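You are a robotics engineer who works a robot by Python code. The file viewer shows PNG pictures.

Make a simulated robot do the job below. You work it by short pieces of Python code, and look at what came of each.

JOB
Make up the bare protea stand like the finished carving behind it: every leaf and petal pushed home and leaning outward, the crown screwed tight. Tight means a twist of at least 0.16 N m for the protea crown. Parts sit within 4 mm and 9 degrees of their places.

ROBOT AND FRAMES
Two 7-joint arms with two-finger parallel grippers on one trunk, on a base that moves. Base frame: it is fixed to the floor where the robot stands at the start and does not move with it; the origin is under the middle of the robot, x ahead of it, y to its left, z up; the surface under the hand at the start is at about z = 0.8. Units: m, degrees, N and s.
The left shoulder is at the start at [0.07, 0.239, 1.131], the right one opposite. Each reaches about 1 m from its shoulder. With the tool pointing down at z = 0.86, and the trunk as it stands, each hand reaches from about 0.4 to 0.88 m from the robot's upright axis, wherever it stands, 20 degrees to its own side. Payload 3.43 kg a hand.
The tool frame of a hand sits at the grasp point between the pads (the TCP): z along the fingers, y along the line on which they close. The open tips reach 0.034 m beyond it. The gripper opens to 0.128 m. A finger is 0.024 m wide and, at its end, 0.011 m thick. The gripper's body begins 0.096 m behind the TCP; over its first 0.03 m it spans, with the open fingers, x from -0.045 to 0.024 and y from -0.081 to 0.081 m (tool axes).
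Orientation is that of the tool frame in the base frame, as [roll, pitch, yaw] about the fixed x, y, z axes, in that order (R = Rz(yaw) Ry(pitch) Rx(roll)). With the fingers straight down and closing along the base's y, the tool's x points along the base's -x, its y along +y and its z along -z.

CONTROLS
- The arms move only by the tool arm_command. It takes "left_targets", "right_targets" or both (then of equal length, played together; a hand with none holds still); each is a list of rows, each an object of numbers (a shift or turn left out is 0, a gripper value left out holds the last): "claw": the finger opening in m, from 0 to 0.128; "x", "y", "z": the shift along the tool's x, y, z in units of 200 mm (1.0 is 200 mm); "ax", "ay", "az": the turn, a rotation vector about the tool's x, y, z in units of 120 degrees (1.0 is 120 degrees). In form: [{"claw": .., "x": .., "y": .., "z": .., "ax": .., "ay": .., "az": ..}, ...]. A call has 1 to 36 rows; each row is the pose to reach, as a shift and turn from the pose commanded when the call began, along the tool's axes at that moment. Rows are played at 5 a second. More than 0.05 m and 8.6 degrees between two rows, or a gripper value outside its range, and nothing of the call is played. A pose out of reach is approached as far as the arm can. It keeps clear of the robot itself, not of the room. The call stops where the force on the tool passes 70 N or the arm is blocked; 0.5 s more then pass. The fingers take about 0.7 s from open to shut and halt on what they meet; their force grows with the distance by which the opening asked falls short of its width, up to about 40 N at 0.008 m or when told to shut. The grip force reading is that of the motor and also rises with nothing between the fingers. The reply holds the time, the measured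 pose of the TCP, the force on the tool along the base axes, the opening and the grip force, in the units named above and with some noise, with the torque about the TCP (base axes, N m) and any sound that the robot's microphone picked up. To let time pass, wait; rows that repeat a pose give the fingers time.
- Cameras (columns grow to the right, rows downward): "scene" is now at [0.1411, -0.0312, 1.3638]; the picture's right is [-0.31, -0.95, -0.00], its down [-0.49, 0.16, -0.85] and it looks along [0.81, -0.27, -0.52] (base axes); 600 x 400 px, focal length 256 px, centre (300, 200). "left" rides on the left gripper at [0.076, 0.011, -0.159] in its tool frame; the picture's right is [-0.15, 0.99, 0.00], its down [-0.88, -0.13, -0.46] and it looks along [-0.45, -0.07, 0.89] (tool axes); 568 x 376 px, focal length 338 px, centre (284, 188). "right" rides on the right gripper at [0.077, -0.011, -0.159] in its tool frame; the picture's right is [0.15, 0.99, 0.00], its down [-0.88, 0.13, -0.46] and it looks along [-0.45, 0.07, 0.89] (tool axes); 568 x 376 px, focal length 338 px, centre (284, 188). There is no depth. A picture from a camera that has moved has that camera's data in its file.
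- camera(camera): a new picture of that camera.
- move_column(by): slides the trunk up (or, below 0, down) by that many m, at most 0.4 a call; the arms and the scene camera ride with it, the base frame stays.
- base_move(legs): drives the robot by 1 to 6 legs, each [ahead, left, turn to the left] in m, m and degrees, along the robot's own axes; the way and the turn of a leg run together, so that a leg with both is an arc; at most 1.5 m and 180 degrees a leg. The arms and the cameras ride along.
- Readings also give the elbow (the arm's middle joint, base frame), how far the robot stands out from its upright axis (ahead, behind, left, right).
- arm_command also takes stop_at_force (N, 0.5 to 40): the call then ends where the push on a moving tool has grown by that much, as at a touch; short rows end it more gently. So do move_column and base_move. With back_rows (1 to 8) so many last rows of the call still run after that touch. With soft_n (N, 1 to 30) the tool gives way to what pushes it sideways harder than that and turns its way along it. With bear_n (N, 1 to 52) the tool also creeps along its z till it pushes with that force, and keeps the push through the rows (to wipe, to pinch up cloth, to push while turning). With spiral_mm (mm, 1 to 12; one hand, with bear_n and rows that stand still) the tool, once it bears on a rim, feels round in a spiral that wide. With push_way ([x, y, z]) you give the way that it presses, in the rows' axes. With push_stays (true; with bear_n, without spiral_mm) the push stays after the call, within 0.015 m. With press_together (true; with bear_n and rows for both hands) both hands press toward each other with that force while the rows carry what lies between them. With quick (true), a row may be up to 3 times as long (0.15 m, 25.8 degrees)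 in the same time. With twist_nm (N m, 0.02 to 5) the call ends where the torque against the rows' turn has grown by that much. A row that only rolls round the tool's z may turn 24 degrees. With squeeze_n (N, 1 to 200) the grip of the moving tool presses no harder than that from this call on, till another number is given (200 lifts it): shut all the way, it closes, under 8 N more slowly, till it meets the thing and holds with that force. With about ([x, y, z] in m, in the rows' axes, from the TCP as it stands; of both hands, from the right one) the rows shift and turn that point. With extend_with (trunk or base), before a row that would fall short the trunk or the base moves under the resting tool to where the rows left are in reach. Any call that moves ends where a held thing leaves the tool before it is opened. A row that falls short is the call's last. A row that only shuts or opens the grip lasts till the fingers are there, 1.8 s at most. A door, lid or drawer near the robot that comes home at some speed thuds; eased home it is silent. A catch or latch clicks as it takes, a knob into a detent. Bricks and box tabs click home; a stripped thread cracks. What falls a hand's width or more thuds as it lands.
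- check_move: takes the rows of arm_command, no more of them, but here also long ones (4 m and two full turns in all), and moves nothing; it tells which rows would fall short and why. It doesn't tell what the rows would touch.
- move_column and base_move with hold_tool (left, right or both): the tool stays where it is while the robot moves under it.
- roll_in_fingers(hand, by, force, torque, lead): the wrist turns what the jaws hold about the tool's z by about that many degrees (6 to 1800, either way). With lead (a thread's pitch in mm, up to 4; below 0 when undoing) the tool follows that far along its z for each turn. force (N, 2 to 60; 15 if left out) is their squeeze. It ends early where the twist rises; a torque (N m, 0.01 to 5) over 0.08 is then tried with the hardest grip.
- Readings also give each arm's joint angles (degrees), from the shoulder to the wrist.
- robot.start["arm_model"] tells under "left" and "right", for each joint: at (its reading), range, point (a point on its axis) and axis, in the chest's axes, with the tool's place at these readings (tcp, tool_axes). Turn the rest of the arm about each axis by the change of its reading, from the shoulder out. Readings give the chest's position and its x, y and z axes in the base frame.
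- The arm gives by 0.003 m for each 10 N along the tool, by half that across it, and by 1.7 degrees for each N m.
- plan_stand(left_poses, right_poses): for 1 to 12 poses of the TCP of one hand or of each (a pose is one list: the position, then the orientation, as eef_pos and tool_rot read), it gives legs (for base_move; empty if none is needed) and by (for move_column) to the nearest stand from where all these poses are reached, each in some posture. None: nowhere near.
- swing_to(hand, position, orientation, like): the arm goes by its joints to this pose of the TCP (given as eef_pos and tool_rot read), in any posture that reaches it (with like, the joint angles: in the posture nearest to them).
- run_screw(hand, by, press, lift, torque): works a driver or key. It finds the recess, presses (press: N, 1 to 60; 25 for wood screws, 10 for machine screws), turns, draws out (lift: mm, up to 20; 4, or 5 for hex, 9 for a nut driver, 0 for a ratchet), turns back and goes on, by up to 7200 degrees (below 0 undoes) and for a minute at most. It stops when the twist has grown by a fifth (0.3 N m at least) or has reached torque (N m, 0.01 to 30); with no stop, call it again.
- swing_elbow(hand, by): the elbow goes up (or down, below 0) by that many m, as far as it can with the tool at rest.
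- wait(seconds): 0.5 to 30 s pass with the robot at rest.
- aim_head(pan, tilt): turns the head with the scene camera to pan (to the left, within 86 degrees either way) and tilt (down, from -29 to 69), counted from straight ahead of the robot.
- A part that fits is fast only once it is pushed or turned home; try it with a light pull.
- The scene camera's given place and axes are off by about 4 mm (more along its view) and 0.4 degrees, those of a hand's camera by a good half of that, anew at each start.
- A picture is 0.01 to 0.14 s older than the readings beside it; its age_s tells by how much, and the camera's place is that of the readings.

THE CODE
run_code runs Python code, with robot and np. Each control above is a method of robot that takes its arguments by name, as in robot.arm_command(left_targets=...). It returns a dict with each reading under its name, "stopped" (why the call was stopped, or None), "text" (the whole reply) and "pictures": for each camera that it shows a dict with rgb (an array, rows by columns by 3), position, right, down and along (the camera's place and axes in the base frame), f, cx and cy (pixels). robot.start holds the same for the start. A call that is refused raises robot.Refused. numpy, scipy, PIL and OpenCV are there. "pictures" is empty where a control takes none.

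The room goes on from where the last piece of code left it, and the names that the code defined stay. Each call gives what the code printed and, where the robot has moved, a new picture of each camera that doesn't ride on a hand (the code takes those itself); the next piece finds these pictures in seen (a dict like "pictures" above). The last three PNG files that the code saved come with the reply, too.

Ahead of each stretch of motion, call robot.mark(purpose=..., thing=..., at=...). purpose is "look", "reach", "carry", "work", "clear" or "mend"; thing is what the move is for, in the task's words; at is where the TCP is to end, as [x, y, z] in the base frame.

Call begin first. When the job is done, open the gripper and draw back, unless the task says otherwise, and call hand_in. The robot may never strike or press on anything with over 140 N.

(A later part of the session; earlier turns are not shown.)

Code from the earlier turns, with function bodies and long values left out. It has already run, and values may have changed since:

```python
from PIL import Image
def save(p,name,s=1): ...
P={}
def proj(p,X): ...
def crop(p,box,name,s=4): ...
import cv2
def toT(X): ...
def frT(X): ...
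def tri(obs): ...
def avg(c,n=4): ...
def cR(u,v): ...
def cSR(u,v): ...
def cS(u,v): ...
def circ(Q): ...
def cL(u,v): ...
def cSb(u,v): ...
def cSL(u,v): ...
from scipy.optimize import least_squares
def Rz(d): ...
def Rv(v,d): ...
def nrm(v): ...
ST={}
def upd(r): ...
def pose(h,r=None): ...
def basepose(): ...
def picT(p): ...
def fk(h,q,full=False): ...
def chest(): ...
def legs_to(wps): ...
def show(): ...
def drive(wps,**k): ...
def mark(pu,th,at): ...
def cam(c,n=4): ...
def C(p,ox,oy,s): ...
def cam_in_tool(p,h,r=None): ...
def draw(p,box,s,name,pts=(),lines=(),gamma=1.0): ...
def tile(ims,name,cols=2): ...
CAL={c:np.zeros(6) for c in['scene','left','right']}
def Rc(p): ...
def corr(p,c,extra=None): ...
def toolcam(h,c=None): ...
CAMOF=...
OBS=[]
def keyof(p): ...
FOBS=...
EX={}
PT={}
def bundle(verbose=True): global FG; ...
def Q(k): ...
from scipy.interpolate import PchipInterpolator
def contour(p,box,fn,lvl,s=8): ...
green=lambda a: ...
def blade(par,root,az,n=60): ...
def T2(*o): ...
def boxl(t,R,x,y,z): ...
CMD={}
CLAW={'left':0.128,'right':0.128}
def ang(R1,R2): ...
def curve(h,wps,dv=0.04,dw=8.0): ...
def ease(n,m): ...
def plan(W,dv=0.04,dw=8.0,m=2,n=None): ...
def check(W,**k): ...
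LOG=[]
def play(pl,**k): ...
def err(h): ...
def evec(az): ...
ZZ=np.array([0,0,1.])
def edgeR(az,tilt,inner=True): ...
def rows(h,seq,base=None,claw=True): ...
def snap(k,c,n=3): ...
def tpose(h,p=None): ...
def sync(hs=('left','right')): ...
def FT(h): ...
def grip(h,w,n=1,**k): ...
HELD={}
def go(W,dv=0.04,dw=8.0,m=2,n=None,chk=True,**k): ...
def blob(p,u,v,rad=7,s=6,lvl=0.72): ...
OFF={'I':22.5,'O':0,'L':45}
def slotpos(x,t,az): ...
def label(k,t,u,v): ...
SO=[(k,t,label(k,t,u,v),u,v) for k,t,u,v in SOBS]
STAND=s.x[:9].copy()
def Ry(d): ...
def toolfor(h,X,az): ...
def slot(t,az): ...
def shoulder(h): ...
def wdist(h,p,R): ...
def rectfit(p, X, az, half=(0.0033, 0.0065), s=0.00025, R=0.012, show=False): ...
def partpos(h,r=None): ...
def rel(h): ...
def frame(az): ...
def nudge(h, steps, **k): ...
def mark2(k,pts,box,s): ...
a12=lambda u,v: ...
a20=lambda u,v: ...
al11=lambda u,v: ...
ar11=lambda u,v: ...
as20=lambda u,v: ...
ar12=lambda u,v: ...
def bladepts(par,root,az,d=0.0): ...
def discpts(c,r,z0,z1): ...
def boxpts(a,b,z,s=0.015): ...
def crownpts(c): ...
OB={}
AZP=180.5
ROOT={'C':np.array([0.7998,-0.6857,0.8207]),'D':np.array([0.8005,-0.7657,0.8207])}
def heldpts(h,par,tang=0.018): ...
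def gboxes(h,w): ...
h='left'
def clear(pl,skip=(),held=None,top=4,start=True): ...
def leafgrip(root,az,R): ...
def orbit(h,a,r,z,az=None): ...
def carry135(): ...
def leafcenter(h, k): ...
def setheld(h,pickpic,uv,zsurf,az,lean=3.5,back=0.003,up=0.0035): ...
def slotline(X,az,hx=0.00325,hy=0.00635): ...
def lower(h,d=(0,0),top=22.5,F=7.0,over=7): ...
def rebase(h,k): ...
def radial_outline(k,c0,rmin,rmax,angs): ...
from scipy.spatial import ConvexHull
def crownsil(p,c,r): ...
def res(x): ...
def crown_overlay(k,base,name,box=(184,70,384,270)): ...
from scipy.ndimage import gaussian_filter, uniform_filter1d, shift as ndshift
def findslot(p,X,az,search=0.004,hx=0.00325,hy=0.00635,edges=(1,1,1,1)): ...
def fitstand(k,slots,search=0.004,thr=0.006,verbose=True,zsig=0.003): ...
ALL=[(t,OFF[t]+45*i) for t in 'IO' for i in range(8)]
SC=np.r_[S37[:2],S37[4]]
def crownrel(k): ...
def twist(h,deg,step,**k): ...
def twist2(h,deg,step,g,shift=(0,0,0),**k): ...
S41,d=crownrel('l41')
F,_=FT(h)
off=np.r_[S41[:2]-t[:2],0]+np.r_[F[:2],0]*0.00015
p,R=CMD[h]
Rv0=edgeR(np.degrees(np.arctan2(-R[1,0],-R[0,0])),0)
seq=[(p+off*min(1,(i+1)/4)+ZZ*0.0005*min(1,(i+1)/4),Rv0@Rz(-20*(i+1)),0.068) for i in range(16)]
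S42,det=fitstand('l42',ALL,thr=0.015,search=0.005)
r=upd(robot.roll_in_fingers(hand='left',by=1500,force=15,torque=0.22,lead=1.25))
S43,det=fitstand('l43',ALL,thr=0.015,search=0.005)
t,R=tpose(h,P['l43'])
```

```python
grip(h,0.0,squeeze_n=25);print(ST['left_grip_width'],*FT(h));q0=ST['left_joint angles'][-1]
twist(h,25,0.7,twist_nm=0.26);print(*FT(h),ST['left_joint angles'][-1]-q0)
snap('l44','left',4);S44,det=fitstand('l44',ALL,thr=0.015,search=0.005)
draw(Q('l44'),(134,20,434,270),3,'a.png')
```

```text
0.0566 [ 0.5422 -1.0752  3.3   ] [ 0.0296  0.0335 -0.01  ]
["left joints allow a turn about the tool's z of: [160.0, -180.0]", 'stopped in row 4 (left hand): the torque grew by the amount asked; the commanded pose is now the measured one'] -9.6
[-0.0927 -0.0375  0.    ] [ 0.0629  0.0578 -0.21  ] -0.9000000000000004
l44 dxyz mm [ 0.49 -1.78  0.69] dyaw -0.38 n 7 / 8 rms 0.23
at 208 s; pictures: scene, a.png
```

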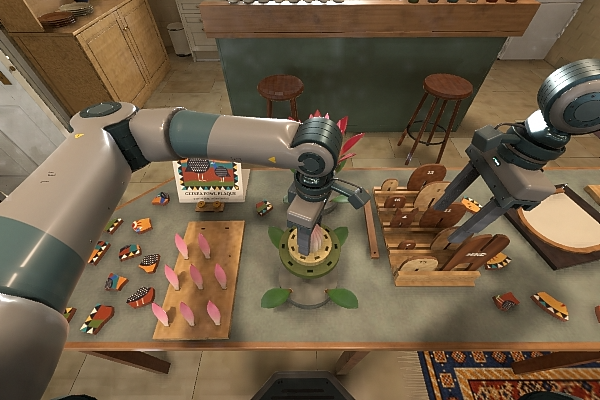

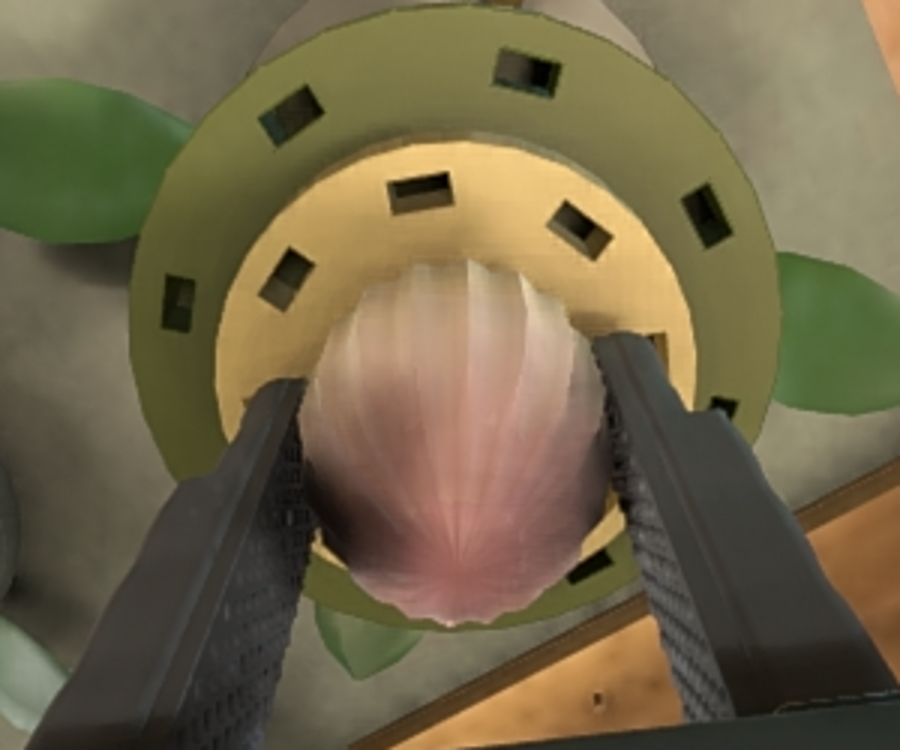

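```python
for i in range(8):
    r=upd(robot.arm_command(left_targets=[dict(az=(0.6 if i==0 else 0.3)/120)]));Tz=FT(h)[1][2];print(i,Tz,ST['left_joint angles'][-1],[l for l in r['text'].split('\n') if 'sound' in l or 'crack' in l])
    if Tz>0.23: break
snap('l45','left',4)
mark('clear','protea crown',SC+ZZ*0.14)
grip(h,0.074,squeeze_n=200);sync([h]);print(*FT(h))
snap('l46','left',4);S46,det=fitstand('l46',ALL,thr=0.015,search=0.005)
tile([draw(Q(k),(224,65,354,155),5,None,gamma=.8) for k in['l43','l44','l45','l46']],'a.png')
```

```text
0 -0.05 -9.7 []
1 0.22 -9.8 []
2 0.26 -9.8 []
[ 0.0159  0.7614 -0.1   ] [-0.0576  0.0091 -0.02  ]
l46 dxyz mm [-0.11 -0.84  1.84] dyaw -0.29 n 8 / 8 rms 0.26
at 210 s; pictures: scene, a.png
```

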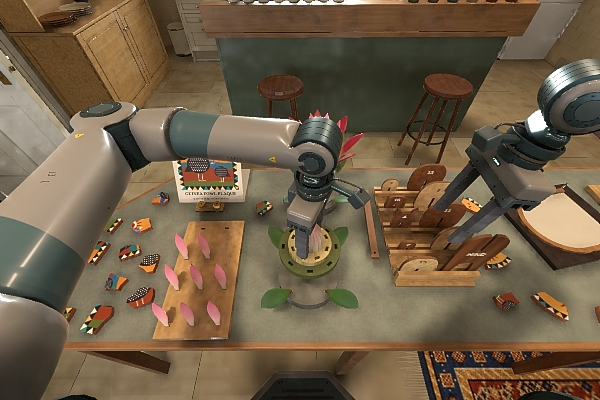

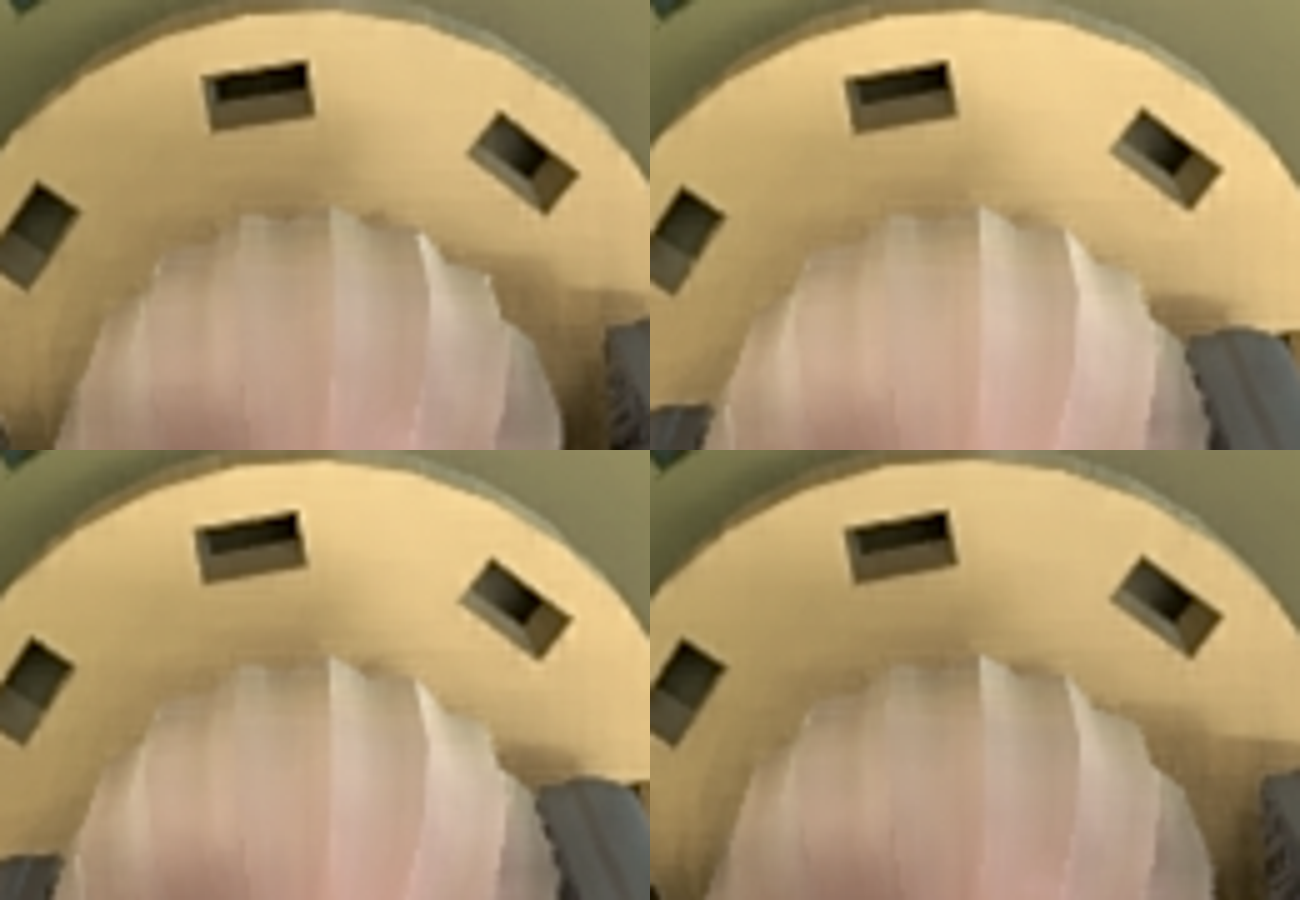

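```python
SO2=list(SO)
for k in['l37','l38','l39','l42','l43','l46','l44']:
    S_,det=fitstand(k,ALL,thr=0.02,search=0.005,verbose=False)
    for t,a,rr,sc in det:
        if np.linalg.norm(rr)<0.6: SO2.append((k,t,a,*(proj(Q(k),slotpos(S_,t,a))-rr)))
SO2+=[('l13','L',315,283.16,95.87),('r13','L',45,286.65,94.49),('r13','L',135,377.8,25.3),('l26','L',135,282.5,88.9),('l31','L',225,284.2,90.0)]
OBS=[o for o in OBS if not o[1].startswith('sl')]
from scipy.sparse import lil_matrix
def bundle(verbose=True):
    global FG
    ims=sorted({o[0] for o in OBS}|{o[0] for o in SO2});ns=sorted({o[1] for o in OBS});cs=['scene','left','right']
    X0=[PT[n] if n in PT else tri([(P[o[0]],o[2],o[3]) for o in OBS if o[1]==n])[0] for n in ns]
    S0=STAND.copy();S0[2]=np.radians(S0[2])
    x0=np.r_[CAL['scene'],CAL['left'],CAL['right'],FG,S0,np.ravel([EX.get(k,np.zeros(6)) for k in ims]),np.ravel(X0)]
    def un(x):
        S_=x[21:30].copy();S_[2]=np.degrees(S_[2])
        return {c:x[6*i:6*i+6] for i,c in enumerate(cs)},x[18:21],S_,{k:x[30+6*i:36+6*i] for i,k in enumerate(ims)},dict(zip(ns,x[30+6*len(ims):].reshape(-1,3)))
    def res(x):
        cal,fg,S_,ex,X=un(x);Q={k:corr(P[k],cal[CAMOF[k]],ex[k]) for k in ims};r=[]
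        for k,n,u,v,s in OBS: r+=list((proj(Q[k],X[n])-[u,v])/s)
        for k,t,a,u,v in SO2: r+=list((proj(Q[k],slotpos(S_,t,a))-[u,v])/0.25)
        T={h:toolcam(h,cal[h]) for h in['left','right']}
        for h,w,sy,sx,u,v in FOBS: r+=list((proj(T[h],[sx*(0.012+fg[0]),sy*(w/2+fg[1]),0.034+fg[2]])-[u,v])/0.4)
        for c in cs: r+=list(cal[c]/((1 if c=='scene' else 0.6)*np.array([.003,.003,.005,.005,.005,.005])))
        r+=list(fg/[0.0005,0.0003,0.001])
        for k in ims: r+=list(ex[k]/np.array([.0009,.0009,.0009,.0015,.0015,.0015]))
        return np.array(r)
    s=least_squares(res,x0,loss='soft_l1',x_scale=1e-3,max_nfev=12);cal,FG,S_,ex,X=un(s.x);CAL.update(cal);EX.update(ex);PT.update(X);STAND[:]=S_
    if verbose:
        for c in cs: print(c,cal[c][:3]*1000,np.degrees(cal[c][3:]))
        print('fg',FG*1000,'stand',STAND);r=s.fun;n0=2*len(OBS)+2*len(SO2);print('fing',r[n0:n0+2*len(FOBS)].round(1))
        for k in ims: print(k,(ex[k][:3]*1000).round(1),np.degrees(ex[k][3:]).round(2))
bundle()
print({n:PT[n] for n in PT if n[0] in 'kb'})
```

```text
scene [-4.1015 -2.2308 -5.0167] [-0.0624 -0.0714  0.3962]
left [-0.219  -1.5065  0.6557] [-0.2401 -0.3025 -0.2203]
right [-0.2124 -0.3454  4.5605] [-0.1446 -0.579   0.0223]
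fg [-0.5432  0.1107  0.0346] stand [ 0.9708 -0.4193 -0.6555  0.042   1.0146  0.0629  0.9976  0.0679  0.8364]
fing [ 2.   1.7  1.3  2.5  0.7  2.3  0.6  2.6  0.1 -0.4 -0.  -0.7 -0.1 -0.9  0.1  0.1]
l1 [ 0.9 -1.  -0.1] [-0.01 -0.01  0.03]
l11 [-0.8 -0.8 -0.5] [-0.02  0.04 -0.01]
l12 [0.7 0.4 0.3] [ 0. -0.  0.]
l13 [ 0.1 -0.5 -0.1] [-0.01 -0.    0.  ]
l20 [-0.2 -0.5 -0.6] [ 0.02  0.03 -0.03]
l26 [-0.1 -0.  -0. ] [-0.  0. -0.]
l31 [-0.3  0.3  0. ] [0.   0.01 0.  ]
l37 [ 0.1 -0.8 -0.3] [-0.01 -0.    0.  ]
l38 [-1.5 -0.7 -0.7] [-0.01  0.02  0.01]
l39 [ 0.4 -0.7  0.2] [-0.01 -0.01  0.01]
l42 [-0.9 -1.   0.4] [-0.01  0.01  0.01]
l43 [-0.4  0.9 -0.1] [0.01 0.01 0.  ]
l44 [-0.1  1.  -0.1] [0.01 0.   0.  ]
l46 [ 0.7  0.3 -0.7] [ 0.01 -0.01  0.01]
leftT [ 0.7 -0.4 -0. ] [-0.03 -0.02 -0.01]
r1 [0.1 0.1 0.1] [ 0.01 -0.02 -0.  ]
r11 [0.4 0.5 0.4] [ 0.03 -0.02  0.  ]
r12 [ 0.8  0.6 -0.1] [-0.02 -0.02  0.  ]
r13 [ 0.3  0.5 -0.3] [ 0.01 -0.01 -0.  ]
rightT [0.7 0.7 0. ] [ 0.02 -0.02  0.01]
s1 [-0.5  0.4 -0.1] [ 0.01  0.03 -0.06]
s12 [-0.2 -0.3  0. ] [-0.    0.01  0.02]
s20 [-0.7  0.2 -0. ] [-0.   -0.01 -0.02]
sLT [-0.1  0.5  0.2] [ 0.02 -0.01  0.05]
sRT [-0.2 -0.1  0. ] [-0.01  0.03 -0.02]
sceneT [-1.  -0.1  0.1] [ 0.02 -0.01  0.01]
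{'bFL': array([ 0.7694, -0.8206,  0.8196]), 'bFR': array([ 0.7679, -0.631 ,  0.8191]), 'bNL': array([ 1.1275, -0.8171,  0.8194]), 'bNR': array([ 1.127 , -0.628 ,  0.8164]), 'k11tip': array([ 1.0734, -0.79  ,  0.9254]), 'k12tip': array([ 1.0733, -0.7236,  0.9241]), 'k13tip': array([ 1.0725, -0.6574,  0.9248]), 'k21root': array([ 1.006 , -0.7898,  0.822 ]), 'k21tip': array([ 0.9795, -0.7921,  0.9275]), 'k22root': array([ 1.0057, -0.7237,  0.8207]), 'k22tip': array([ 0.9766, -0.7232,  0.922 ]), 'k23root': array([ 1.0052, -0.658 ,  0.8193]), 'k23tip': array([ 0.9762, -0.6583,  0.9241]), 'k31tip': array([ 0.8802, -0.7937,  0.9207]), 'k32root': array([ 0.911 , -0.7246,  0.8216]), 'k32tip': array([ 0.8827, -0.7251,  0.9243])}
at 210 s; pictures: none, as the robot has not moved
```

```python
FG=np.r_[FG,0.0]
def bundle(verbose=True):
    global FG
    ims=sorted({o[0] for o in OBS}|{o[0] for o in SO2});ns=sorted({o[1] for o in OBS});cs=['scene','left','right']
    X0=[PT[n] if n in PT else tri([(P[o[0]],o[2],o[3]) for o in OBS if o[1]==n])[0] for n in ns]
    S0=STAND.copy();S0[2]=np.radians(S0[2])
    x=np.r_[CAL['scene'],CAL['left'],CAL['right'],FG,S0,np.ravel([EX.get(k,np.zeros(6)) for k in ims]),np.ravel(X0)]
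    def un(x):
        S_=x[22:31].copy();S_[2]=np.degrees(S_[2])
        return {c:x[6*i:6*i+6] for i,c in enumerate(cs)},x[18:22],S_,{k:x[31+6*i:37+6*i] for i,k in enumerate(ims)},dict(zip(ns,x[31+6*len(ims):].reshape(-1,3)))
    def res(x):
        cal,fg,S_,ex,X=un(x);Q={k:corr(P[k],cal[CAMOF[k]],ex[k]) for k in ims};r=[]
        for k,n,u,v,s in OBS: r+=list((proj(Q[k],X[n])-[u,v])/s)
        for k,t,a,u,v in SO2: r+=list((proj(Q[k],slotpos(S_,t,a))-[u,v])/0.25)
        T={h:toolcam(h,cal[h]) for h in['left','right']}
        for h,w,sy,sx,u,v in FOBS: r+=list((proj(T[h],[fg[3]+sx*(0.012+fg[0]),sy*(w/2+fg[1]),0.034+fg[2]])-[u,v])/0.4)
        for c in cs: r+=list(cal[c]/((1 if c=='scene' else 0.6)*np.array([.003,.003,.005,.005,.005,.005])))
        r+=list(fg/[0.0005,0.0003,0.001,0.001])
        for k in ims: r+=list(ex[k]/np.array([.0009,.0009,.0009,.0015,.0015,.0015]))
        return np.array(r)
    for it in range(3):
        r0=res(x);J=np.array([(res(x+1e-6*e)-r0)/1e-6 for e in np.eye(len(x))]).T;dx=np.zeros(len(x))
        for j in range(15):
            w=1/np.sqrt(1+((r0+J@dx)/1.5)**2);dx=-np.linalg.solve(J.T@(J*w[:,None]),J.T@(w*r0))
        x=x+dx
    cal,FG,S_,ex,X=un(x);CAL.update(cal);EX.update(ex);PT.update(X);STAND[:]=S_
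    if verbose:
        for c in cs: print(c,cal[c][:3]*1000,np.degrees(cal[c][3:]))
        print('fg',FG*1000,'stand',STAND);r=res(x);n0=2*len(OBS)+2*len(SO2);print('fing',r[n0:n0+2*len(FOBS)].round(1),'slots rms',np.sqrt((r[2*len(OBS):n0]**2).mean()))
        print({k:tuple((ex[k][:3]*1000).round(1).tolist()) for k in ims})
bundle()
print({n:PT[n].round(4).tolist() for n in PT if n[0] in 'kb'})
```

```text
scene [-4.0711 -3.4067 -6.7954] [-0.062  -0.0633  0.4064]
left [ 0.2092 -0.5491 -1.0199] [-0.1564 -0.3674 -0.2753]
right [-0.1034 -0.1935  2.541 ] [-0.1256 -0.587   0.0465]
fg [-0.5511  0.3301 -1.1704  0.5195] stand [ 0.9709 -0.4193 -0.7993  0.042   1.0168  0.0628  0.9999  0.0681  0.8391]
fing [ 0.8 -0.5  0.   0.2  0.1  0.3  0.1  0.5  0.1  0.3 -0.1 -0.5 -0.2 -0.6  0.2  0.2] slots rms 0.562408776223648
{'l1': (0.5, -0.8, -0.1), 'l11': (-0.4, -0.5, -0.4), 'l12': (0.3, 0.6, 0.2), 'l13': (-0.1, -0.5, -0.0), 'l20': (0.0, -0.1, -0.3), 'l26': (0.4, -0.1, 0.1), 'l31': (-0.1, 0.7, 0.1), 'l37': (0.4, -0.7, -0.2), 'l38': (-1.0, -0.5, -0.9), 'l39': (0.6, -0.6, 0.6), 'l42': (-0.8, -1.0, 1.5), 'l43': (-0.3, 0.8, 0.1), 'l44': (-0.1, 0.8, 0.2), 'l46': (0.5, -0.1, -0.8), 'leftT': (0.5, -0.1, 0.1), 'r1': (0.0, 0.0, 0.2), 'r11': (0.3, 0.5, 0.5), 'r12': (0.9, 0.5, -0.3), 'r13': (0.3, 0.5, -0.2), 'rightT': (0.6, 0.6, -0.0), 's1': (-0.4, 0.1, -0.2), 's12': (-0.2, -0.4, 0.2), 's20': (-0.8, 0.2, 0.1), 'sLT': (-0.2, 0.4, 0.1), 'sRT': (-0.3, -0.3, 0.0), 'sceneT': (-0.8, -0.1, -0.0)}
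{'bFL': [0.7692, -0.8201, 0.8227], 'bFR': [0.7678, -0.6306, 0.8218], 'bNL': [1.1273, -0.8164, 0.8223], 'bNR': [1.1266, -0.6276, 0.8196], 'k11tip': [1.073, -0.7895, 0.9281], 'k12tip': [1.073, -0.7232, 0.9267], 'k13tip': [1.0722, -0.6571, 0.9274], 'k21root': [1.0059, -0.7892, 0.8254], 'k21tip': [0.9792, -0.7915, 0.9304], 'k22root': [1.0055, -0.7233, 0.8238], 'k22tip': [0.9763, -0.7229, 0.9251], 'k23root': [1.005, -0.6577, 0.8223], 'k23tip': [0.976, -0.6581, 0.9265], 'k31tip': [0.88, -0.7932, 0.9234], 'k32root': [0.911, -0.7242, 0.8244], 'k32tip': [0.8826, -0.7249, 0.9269]}
at 210 s; pictures: none, as the robot has not moved
```

```python
ZB=0.8232
for n in OB: OB[n]=OB[n]+[0,0,0.0027]
for n in ROOT: ROOT[n][2]=ZB
OB['crownS']=crownpts(np.r_[STAND[:2],STAND[4]])
def petal3d(x,root,az,n=28,m=16,Rm=None):
    s=np.linspace(0,1,n);th=np.radians(x[0]+(x[1]-x[0])*s);L=x[2]
    r=np.r_[0,np.cumsum(np.sin((th[1:]+th[:-1])/2))]*L/(n-1);z=0.0035+np.r_[0,np.cumsum(np.cos((th[1:]+th[:-1])/2))]*L/(n-1)
    w=PchipInterpolator([0,.15,.35,.55,.75,.9,1],np.r_[0.006,x[3:8],0.001])(s);t=np.interp(s,[0,.5,1],x[8:11]);a=np.linspace(0,2*np.pi,m,endpoint=False)
    Xl=np.stack([r[:,None]+t[:,None]*np.cos(a)*np.cos(th)[:,None],w[:,None]*np.sin(a),z[:,None]-t[:,None]*np.cos(a)*np.sin(th)[:,None]],-1)
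    return root+Xl@(Rz(az) if Rm is None else Rm).T
def silmask(p,X,box,s=6):
    uv=(proj(p,X.reshape(-1,3)).reshape(*X.shape[:2],2)-box[:2])*s-0.5;m=np.zeros(((box[3]-box[1])*s,(box[2]-box[0])*s),np.uint8)
    for i in range(len(uv)-1): cv2.fillConvexPoly(m,cv2.convexHull((np.vstack(uv[i:i+2])*16).astype(np.int32)),1,shift=4)
    return m
def sdist(p,X,q):
    uv=proj(p,X.reshape(-1,3)).reshape(*X.shape[:2],2);D=[]
    for i in range(len(uv)-1):
        H=ConvexHull(np.vstack(uv[i:i+2]),qhull_options='QJ');D.append((q@H.equations[:,:2].T+H.equations[:,2]).max(1))
    return np.min(D,0)
pinkf=lambda a:(a[...,2]-0.62*a[...,1]-0.12*a[...,0])/(a[...,0]+10)
x0=np.array([6,22,0.104,0.009,0.014,0.015,0.011,0.006,0.003,0.0025,0.0015]);VIEW=[('l34','k23'),('l34','k32'),('l13','k23'),('l20','k32'),('l20','k11'),('l20','k12'),('l12','k32'),('l12','k22'),('r12','k23')]
DD=[]
for k,n in VIEW:
    X=petal3d(x0,ROOT[n],AZP);uv=proj(Q(k),X.reshape(-1,3));box=tuple(np.r_[np.floor(uv.min(0))-6,np.ceil(uv.max(0))+6].astype(int))
    cs=contour(P[k],box,pinkf,0.055,6);q=max(cs,key=len)[::8];q=q[np.abs(sdist(Q(k),X,q))<4];DD.append((k,n,q,box))
def res(x):
    r=[]
    for i,(k,n,q,box) in enumerate(DD):
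        e=x[11+3*i:14+3*i];r+=list(sdist(Q(k),petal3d(x,ROOT[n]+[e[0],e[1],0],AZP,n=12,Rm=Rv([1,0,0],e[2]*1000)@Rz(AZP)),q)/0.5)
    return np.r_[r,x[11:]/0.0005,(x[8:11]-x0[8:11])/0.001]
s=least_squares(res,np.r_[x0,np.zeros(3*len(DD))],x_scale=np.r_[2,2,[0.001]*(9+3*len(DD))],loss='soft_l1',max_nfev=15);PK=s.x[:11];print(PK,s.x[11:].reshape(-1,3)*1000)
ims=[]
for i,(k,n,q,box) in enumerate(DD[:6]):
    e=s.x[11+3*i:14+3*i];X=petal3d(PK,ROOT[n]+[e[0],e[1],0],AZP,Rm=Rv([1,0,0],e[2]*1000)@Rz(AZP));m=silmask(Q(k),X,np.array(box),4);im=np.array(draw(Q(k),box,4,None));cv2.drawContours(im,cv2.findContours(m,cv2.RETR_EXTERNAL,cv2.CHAIN_APPROX_NONE)[0],-1,(0,255,255),1);ims.append(Image.fromarray(im))
tile(ims,'a.png',3)
```

```text
[12.3487 14.6457  0.1031  0.0077  0.0124  0.0138  0.0109  0.005   0.0001  0.0001 -0.    ] [[-0.7465 -0.6431  0.3422]
 [-0.9703  0.6857 -0.3327]
 [-1.7943  0.8069  0.2513]
 [-0.008   0.1482 -0.3002]
 [-0.685  -0.5438  0.5552]
 [-0.2016 -0.0448  0.06  ]
 [ 0.1787  0.3199 -0.2198]
 [-0.2974  0.4165 -0.3611]
 [-0.3927  0.1297 -0.1613]]
at 210 s; pictures: a.png
```

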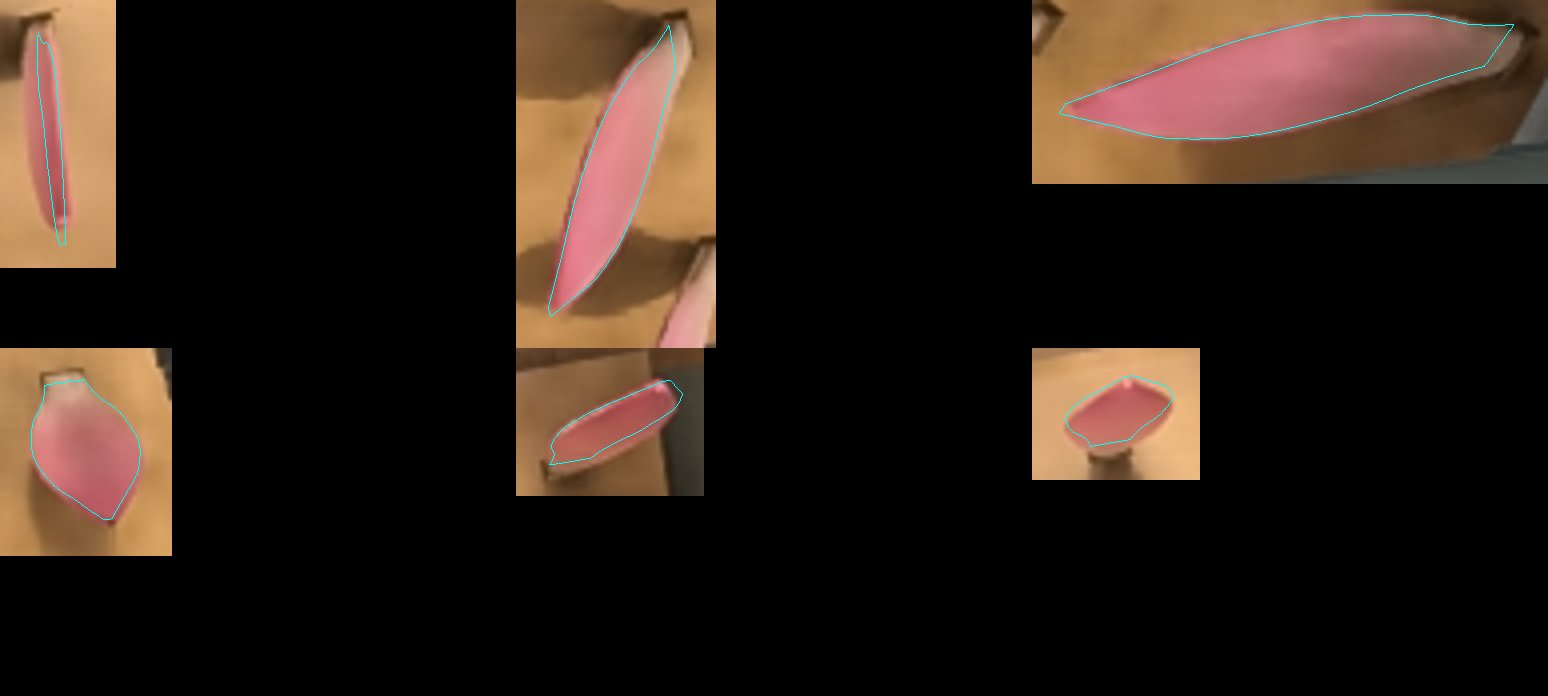

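```python
def faceR(az,tilt,phi,side=1):
    e=evec(az);t=np.radians(tilt);f=np.radians(phi);d=-(e*np.sin(t)+ZZ*np.cos(t));tt=evec(az-90*side)
    x=np.cos(f)*tt+np.sin(f)*d;z=np.cos(f)*d-np.sin(f)*tt;return np.c_[x,np.cross(z,x),z]
PINK=np.array([14,14,14,14,0.107,0.008,0.012,0.0145,0.0135,0.007])
RP=faceR(AZP,14,8)
def pinkgrip(n): return ROOT[n]+(evec(AZP)*np.sin(np.radians(14))+ZZ*np.cos(np.radians(14)))*0.072-RP[:,2]*0.019
n='k32';g=pinkgrip(n);p,R=CMD[h];CLAW[h]=0.074
W={h:[(p+ZZ*0.075,R,0.074),(np.array([0.92,-0.58,1.12]),faceR(170,8,4),0.05),(g-RP[:,2]*0.12,RP,0.03),(g-RP[:,2]*0.065,RP,0.026)]}
cl=clear(plan(W),top=6);print(cl)
mark('reach','pink petal',g)
go(W);print(err(h))
snap('l47','left',6)
PK=np.array([13,15,0.104,0.009,0.0135,0.0148,0.012,0.006,0.003,0.003,0.002])
def petal_overlay(k,X,box,s,extra=()):
    m=silmask(Q(k),X,np.array(box),s);im=np.array(draw(Q(k),box,s,None,lines=extra));cv2.drawContours(im,cv2.findContours(m,cv2.RETR_EXTERNAL,cv2.CHAIN_APPROX_NONE)[0],-1,(0,255,255),1);return Image.fromarray(im)
tile([draw(Q('l47'),(234,30,334,180),6,None),petal_overlay('l47',petal3d(PK,ROOT[n],AZP),(234,30,334,180),6,[slotline(ROOT[n],AZP)])],'a.png');save(P['l47'],'b.png',2)
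```

```text
[(5, 'l', 'crownS', 'tip+', 0), (8, 'l', 'stand', 'tip-', 0), (20, 'l', 'k32', 'tip+', 15), (62, 'l', 'k31', 'tip+', 15), (79, 'l', 'k22', 'tip+', 15), (90, 'l', 'k23', 'tip+', 15)]
["left joints allow a turn about the tool's z of: [140.0, -200.0]"]
err mm [-0.2 -0.7 -1.2] deg [-0.13  0.33 -0.2 ]
at 214 s; pictures: scene, a.png, b.png
```

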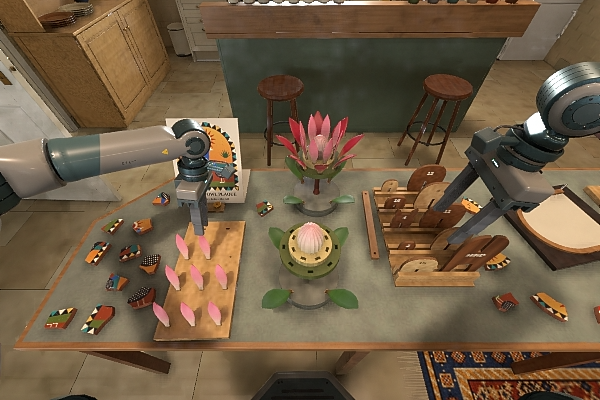

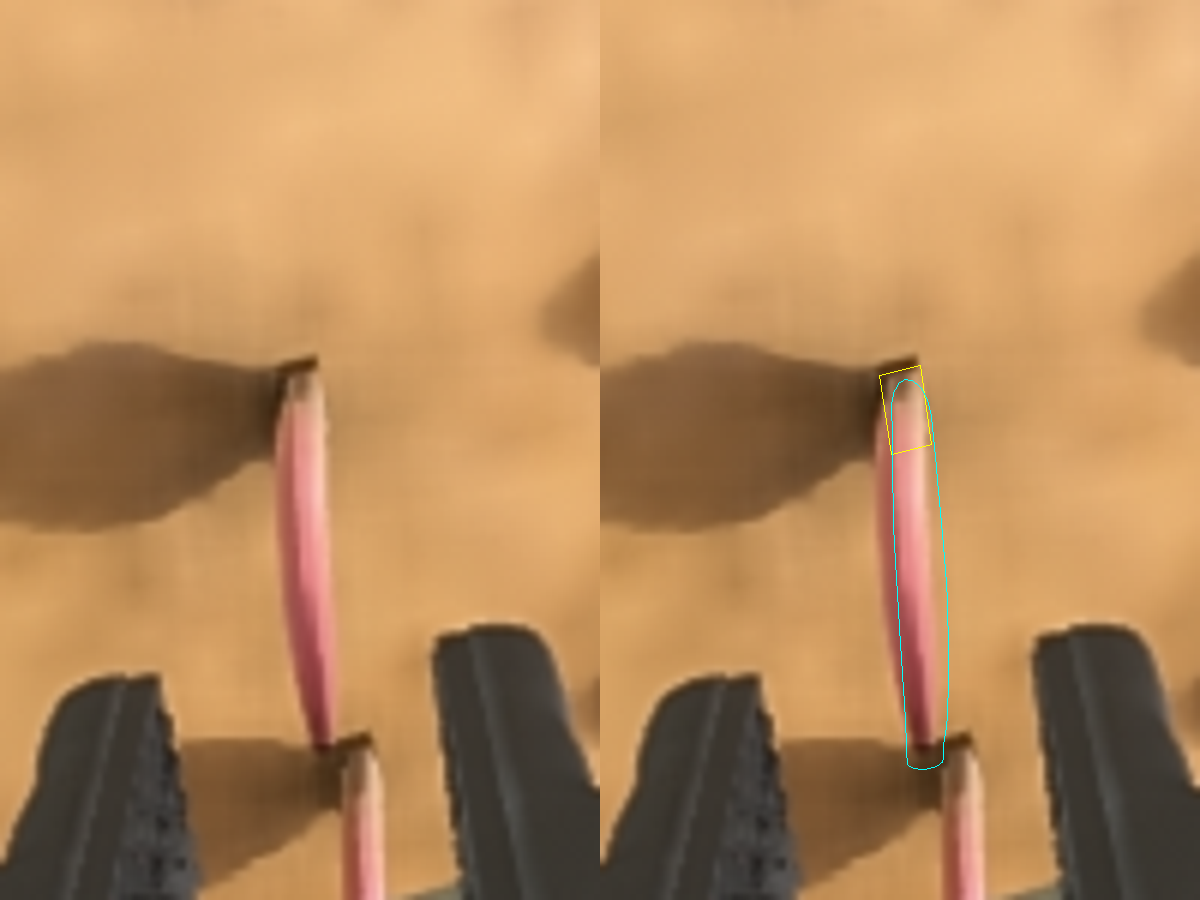

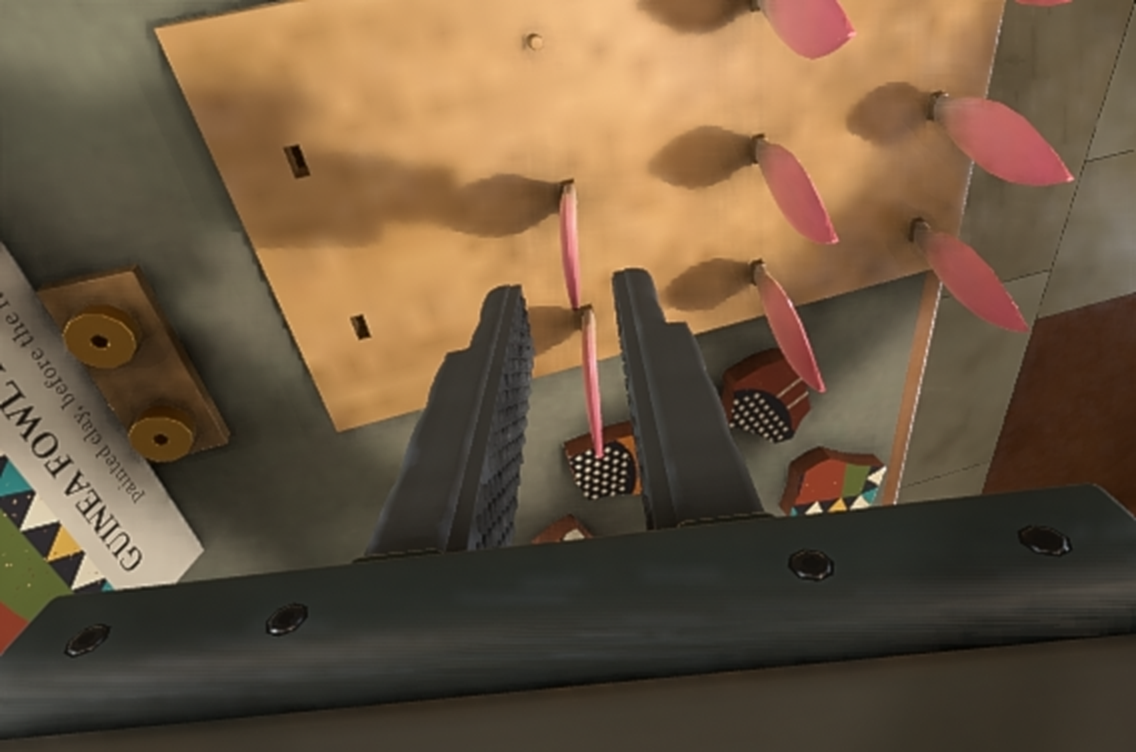

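```python
PK=np.array([18,10,0.102,0.009,0.0135,0.0148,0.012,0.006,0.003,0.003,0.0018])
X3=petal3d(PK,np.zeros(3),0,n=101);PC=X3.mean(1);print(PC[[0,50,68,100]])
RP=faceR(AZP,12.3,8)
def pinkgrip(root): return root+Rz(AZP)@PC[68]-RP[:,2]*0.019
ROOT[n]=ROOT[n]+[-0.0004,0.0010,0]
CMD[h]=(tpose(h,P['l47'])[0],CMD[h][1]);g=pinkgrip(ROOT[n])
go({h:[(g,RP,0.02)]},dv=0.02)
snap('l48','left',6)
tile([draw(Q('l48'),(234,70,334,220),6,None),petal_overlay('l48',petal3d(PK,ROOT[n],AZP),(234,70,334,220),6,[slotline(ROOT[n],AZP)])],'a.png');print(*FT(h))
```

```text
[[-0.      0.      0.0035]
 [ 0.0141 -0.      0.0525]
 [ 0.0183 -0.      0.0704]
 [ 0.0247 -0.      0.1024]]
["left joints allow a turn about the tool's z of: [140.0, -200.0]"]
[-0.724  -0.0768 -0.6   ] [-0.0185 -0.0075 -0.02  ]
at 216 s; pictures: scene, a.png
```

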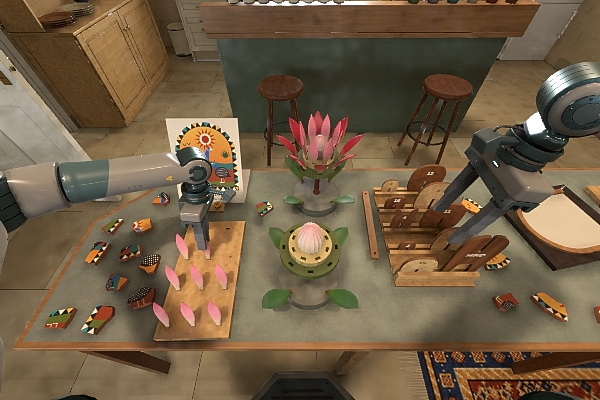

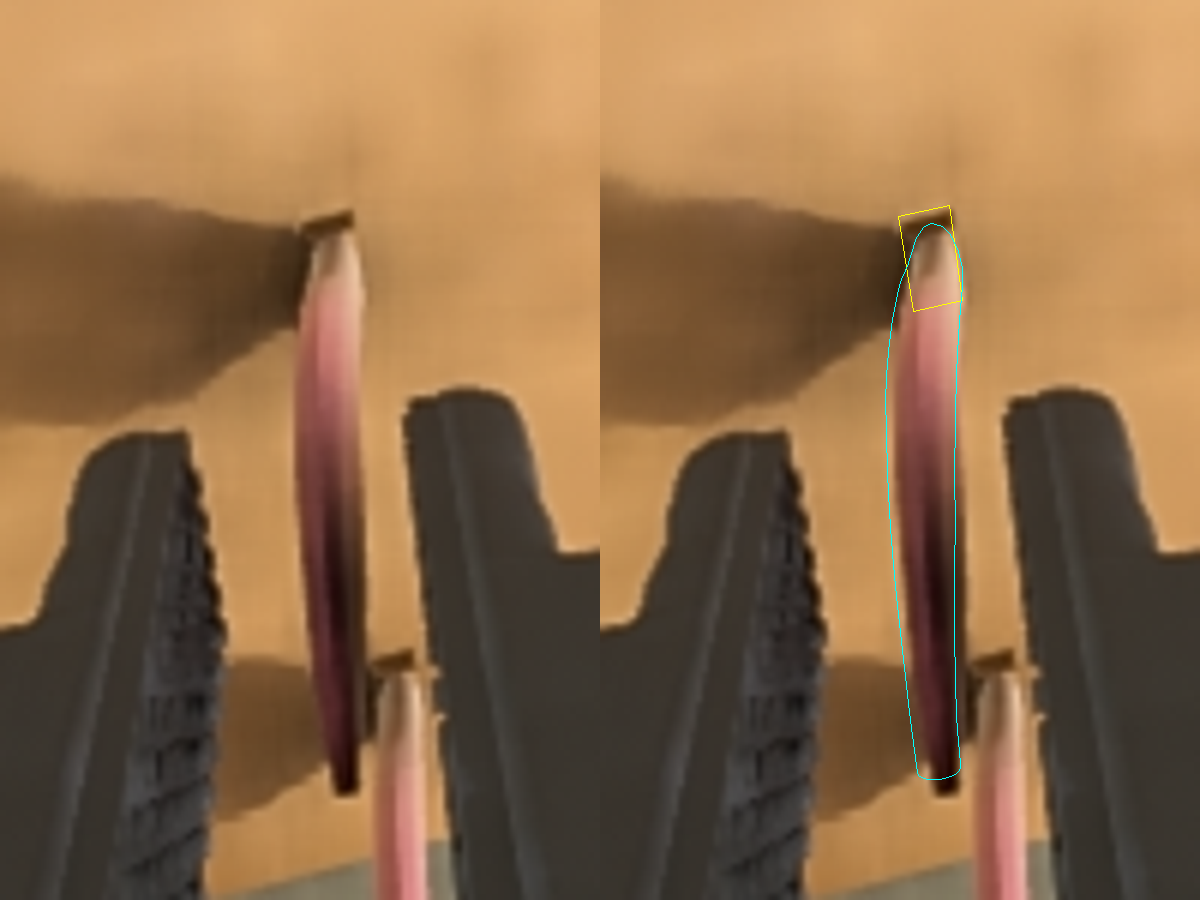

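```python
def bladeedges(h,k,pts=((0,0.028),(0,0.019),(0,0.005)),lim=0.0075):
    t=toolcam(h);ys=np.arange(-lim,lim,0.0001);o=[]
    for x,z in pts:
        prof=[]
        for dz in(-.002,0,.002):
            uv=proj(t,np.c_[np.full_like(ys,x),ys,np.full_like(ys,z+dz)])-0.5
            prof.append(cv2.remap(P[k]['rgb'],uv[None,:,0].astype(np.float32),uv[None,:,1].astype(np.float32),cv2.INTER_LINEAR)[0].astype(float))
        a=np.mean(prof,0);g=(a[:,1]-a[:,2])/(a[:,0]+10);g=gaussian_filter(g,3);dg=np.gradient(g)
        i=np.argmin(dg[3:-3])+3;j=np.argmax(dg[3:-3])+3;o.append((ys[i],ys[j]))
    return np.array(o)
o=bladeedges(h,'l48');print(o*1000,o.mean(1)*1000)
dy=o.mean();assert abs(dy)<0.003
g=g+RP[:,1]*dy*0.9
play({h:[(g,RP,0.014)]});grip(h,0.0,squeeze_n=30);print(ST['left_grip_width'],ST['left_grasp_force'],*FT(h))
snap('l49','left',6)
mark('carry','pink petal',slot('I',157.5)[0]+ZZ*0.09)
go({h:[(g+ZZ*0.03,RP)]},dv=0.008,m=1,stop_at_force=8);print(ST['left_grip_width'],*FT(h))
snap('l50','left',6)
tile([draw(Q(k),(254,80,314,220),6,None,gamma=.8) for k in['l48','l49','l50']],'a.png',3)
```

```text
[[-0.4  4.3]
 [ 0.   4.1]
 [ 0.4  3.9]] [1.95 2.05 2.15]
["left joints allow a turn about the tool's z of: [140.0, -200.0]"]
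0.004 40.0 [ 0.0019 -0.5385  2.4   ] [-0.0982 -0.0505  0.    ]
["left joints allow a turn about the tool's z of: [140.0, -200.0]"]
0.004 [-0.6472 -0.8007 -0.5   ] [ 0.0371  0.015  -0.03  ]
at 220 s; pictures: scene, a.png
```

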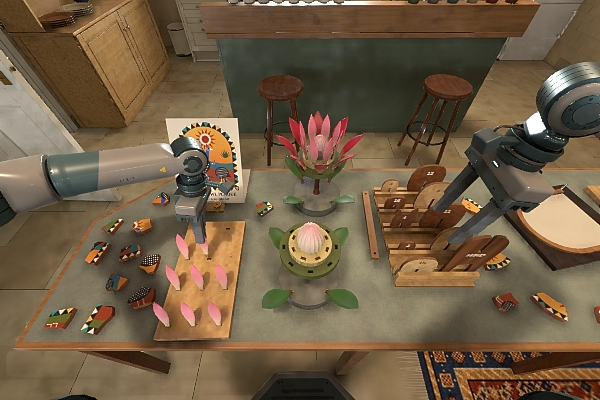

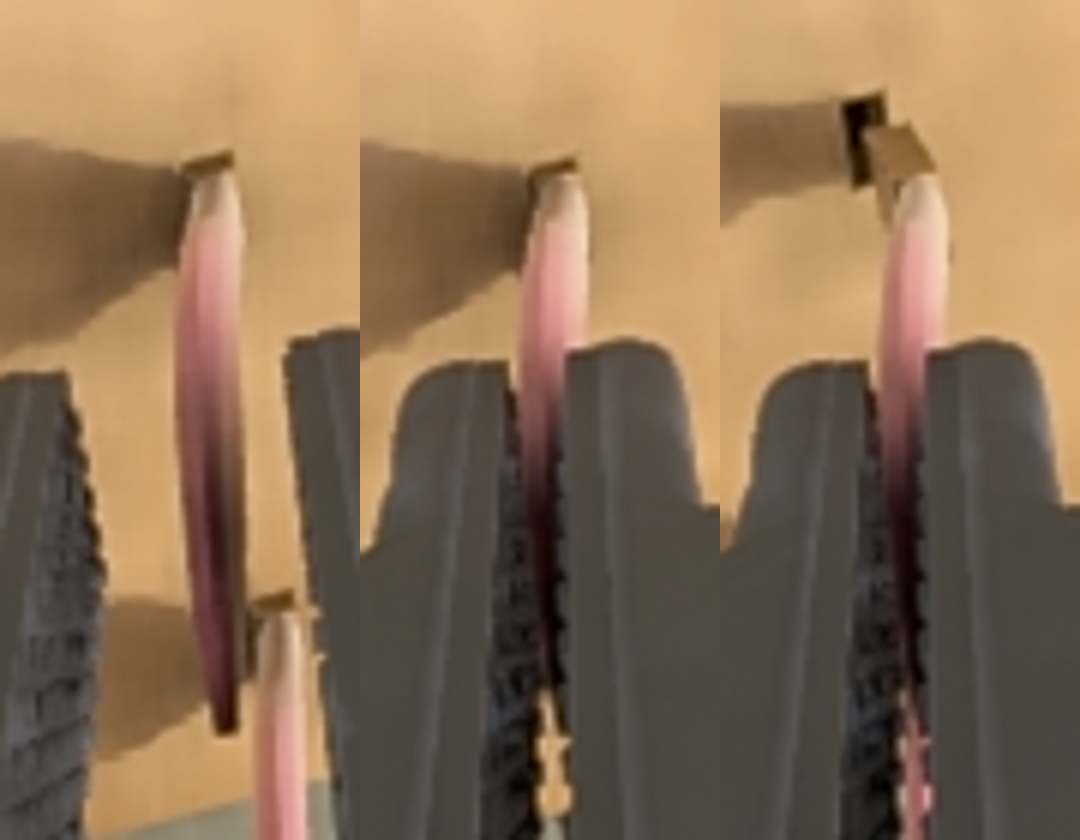

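```python
t,R=tpose(h,P['l49']);HELD[h]=dict(g=R.T@(ROOT[n]-t),Rg=R.T@Rz(AZP)@Ry(2.0))
def tanglines(k,h,L=0.018,hx=0.003,hy=0.006,up=0.003):
    t,R=tpose(h,P[k]);f=lambda x:t+R@(HELD[h]['g']+HELD[h]['Rg']@np.array(x));Ls=[]
    for z in(-L,up): Ls.append([f((a*hx,b*hy,z)) for a,b in[(1,1),(1,-1),(-1,-1),(-1,1),(1,1)]])
    for a in(1,-1):
        for b in(1,-1): Ls.append([f((a*hx,b*hy,z)) for z in(-L,up)])
    return Ls
snap('l50','left',10)
tile([draw(Q('l50'),(268,90,300,125),18,None,gamma=.9),draw(Q('l50'),(268,90,300,125),18,None,gamma=.9,lines=tanglines('l50',h)),draw(Q('l49'),(268,90,300,125),18,None,gamma=.9),draw(Q('l49'),(268,90,300,125),18,None,gamma=.9,lines=tanglines('l49',h)+[slotline(ROOT[n],AZP)])],'a.png')
```

```text
at 220 s; pictures: a.png
```

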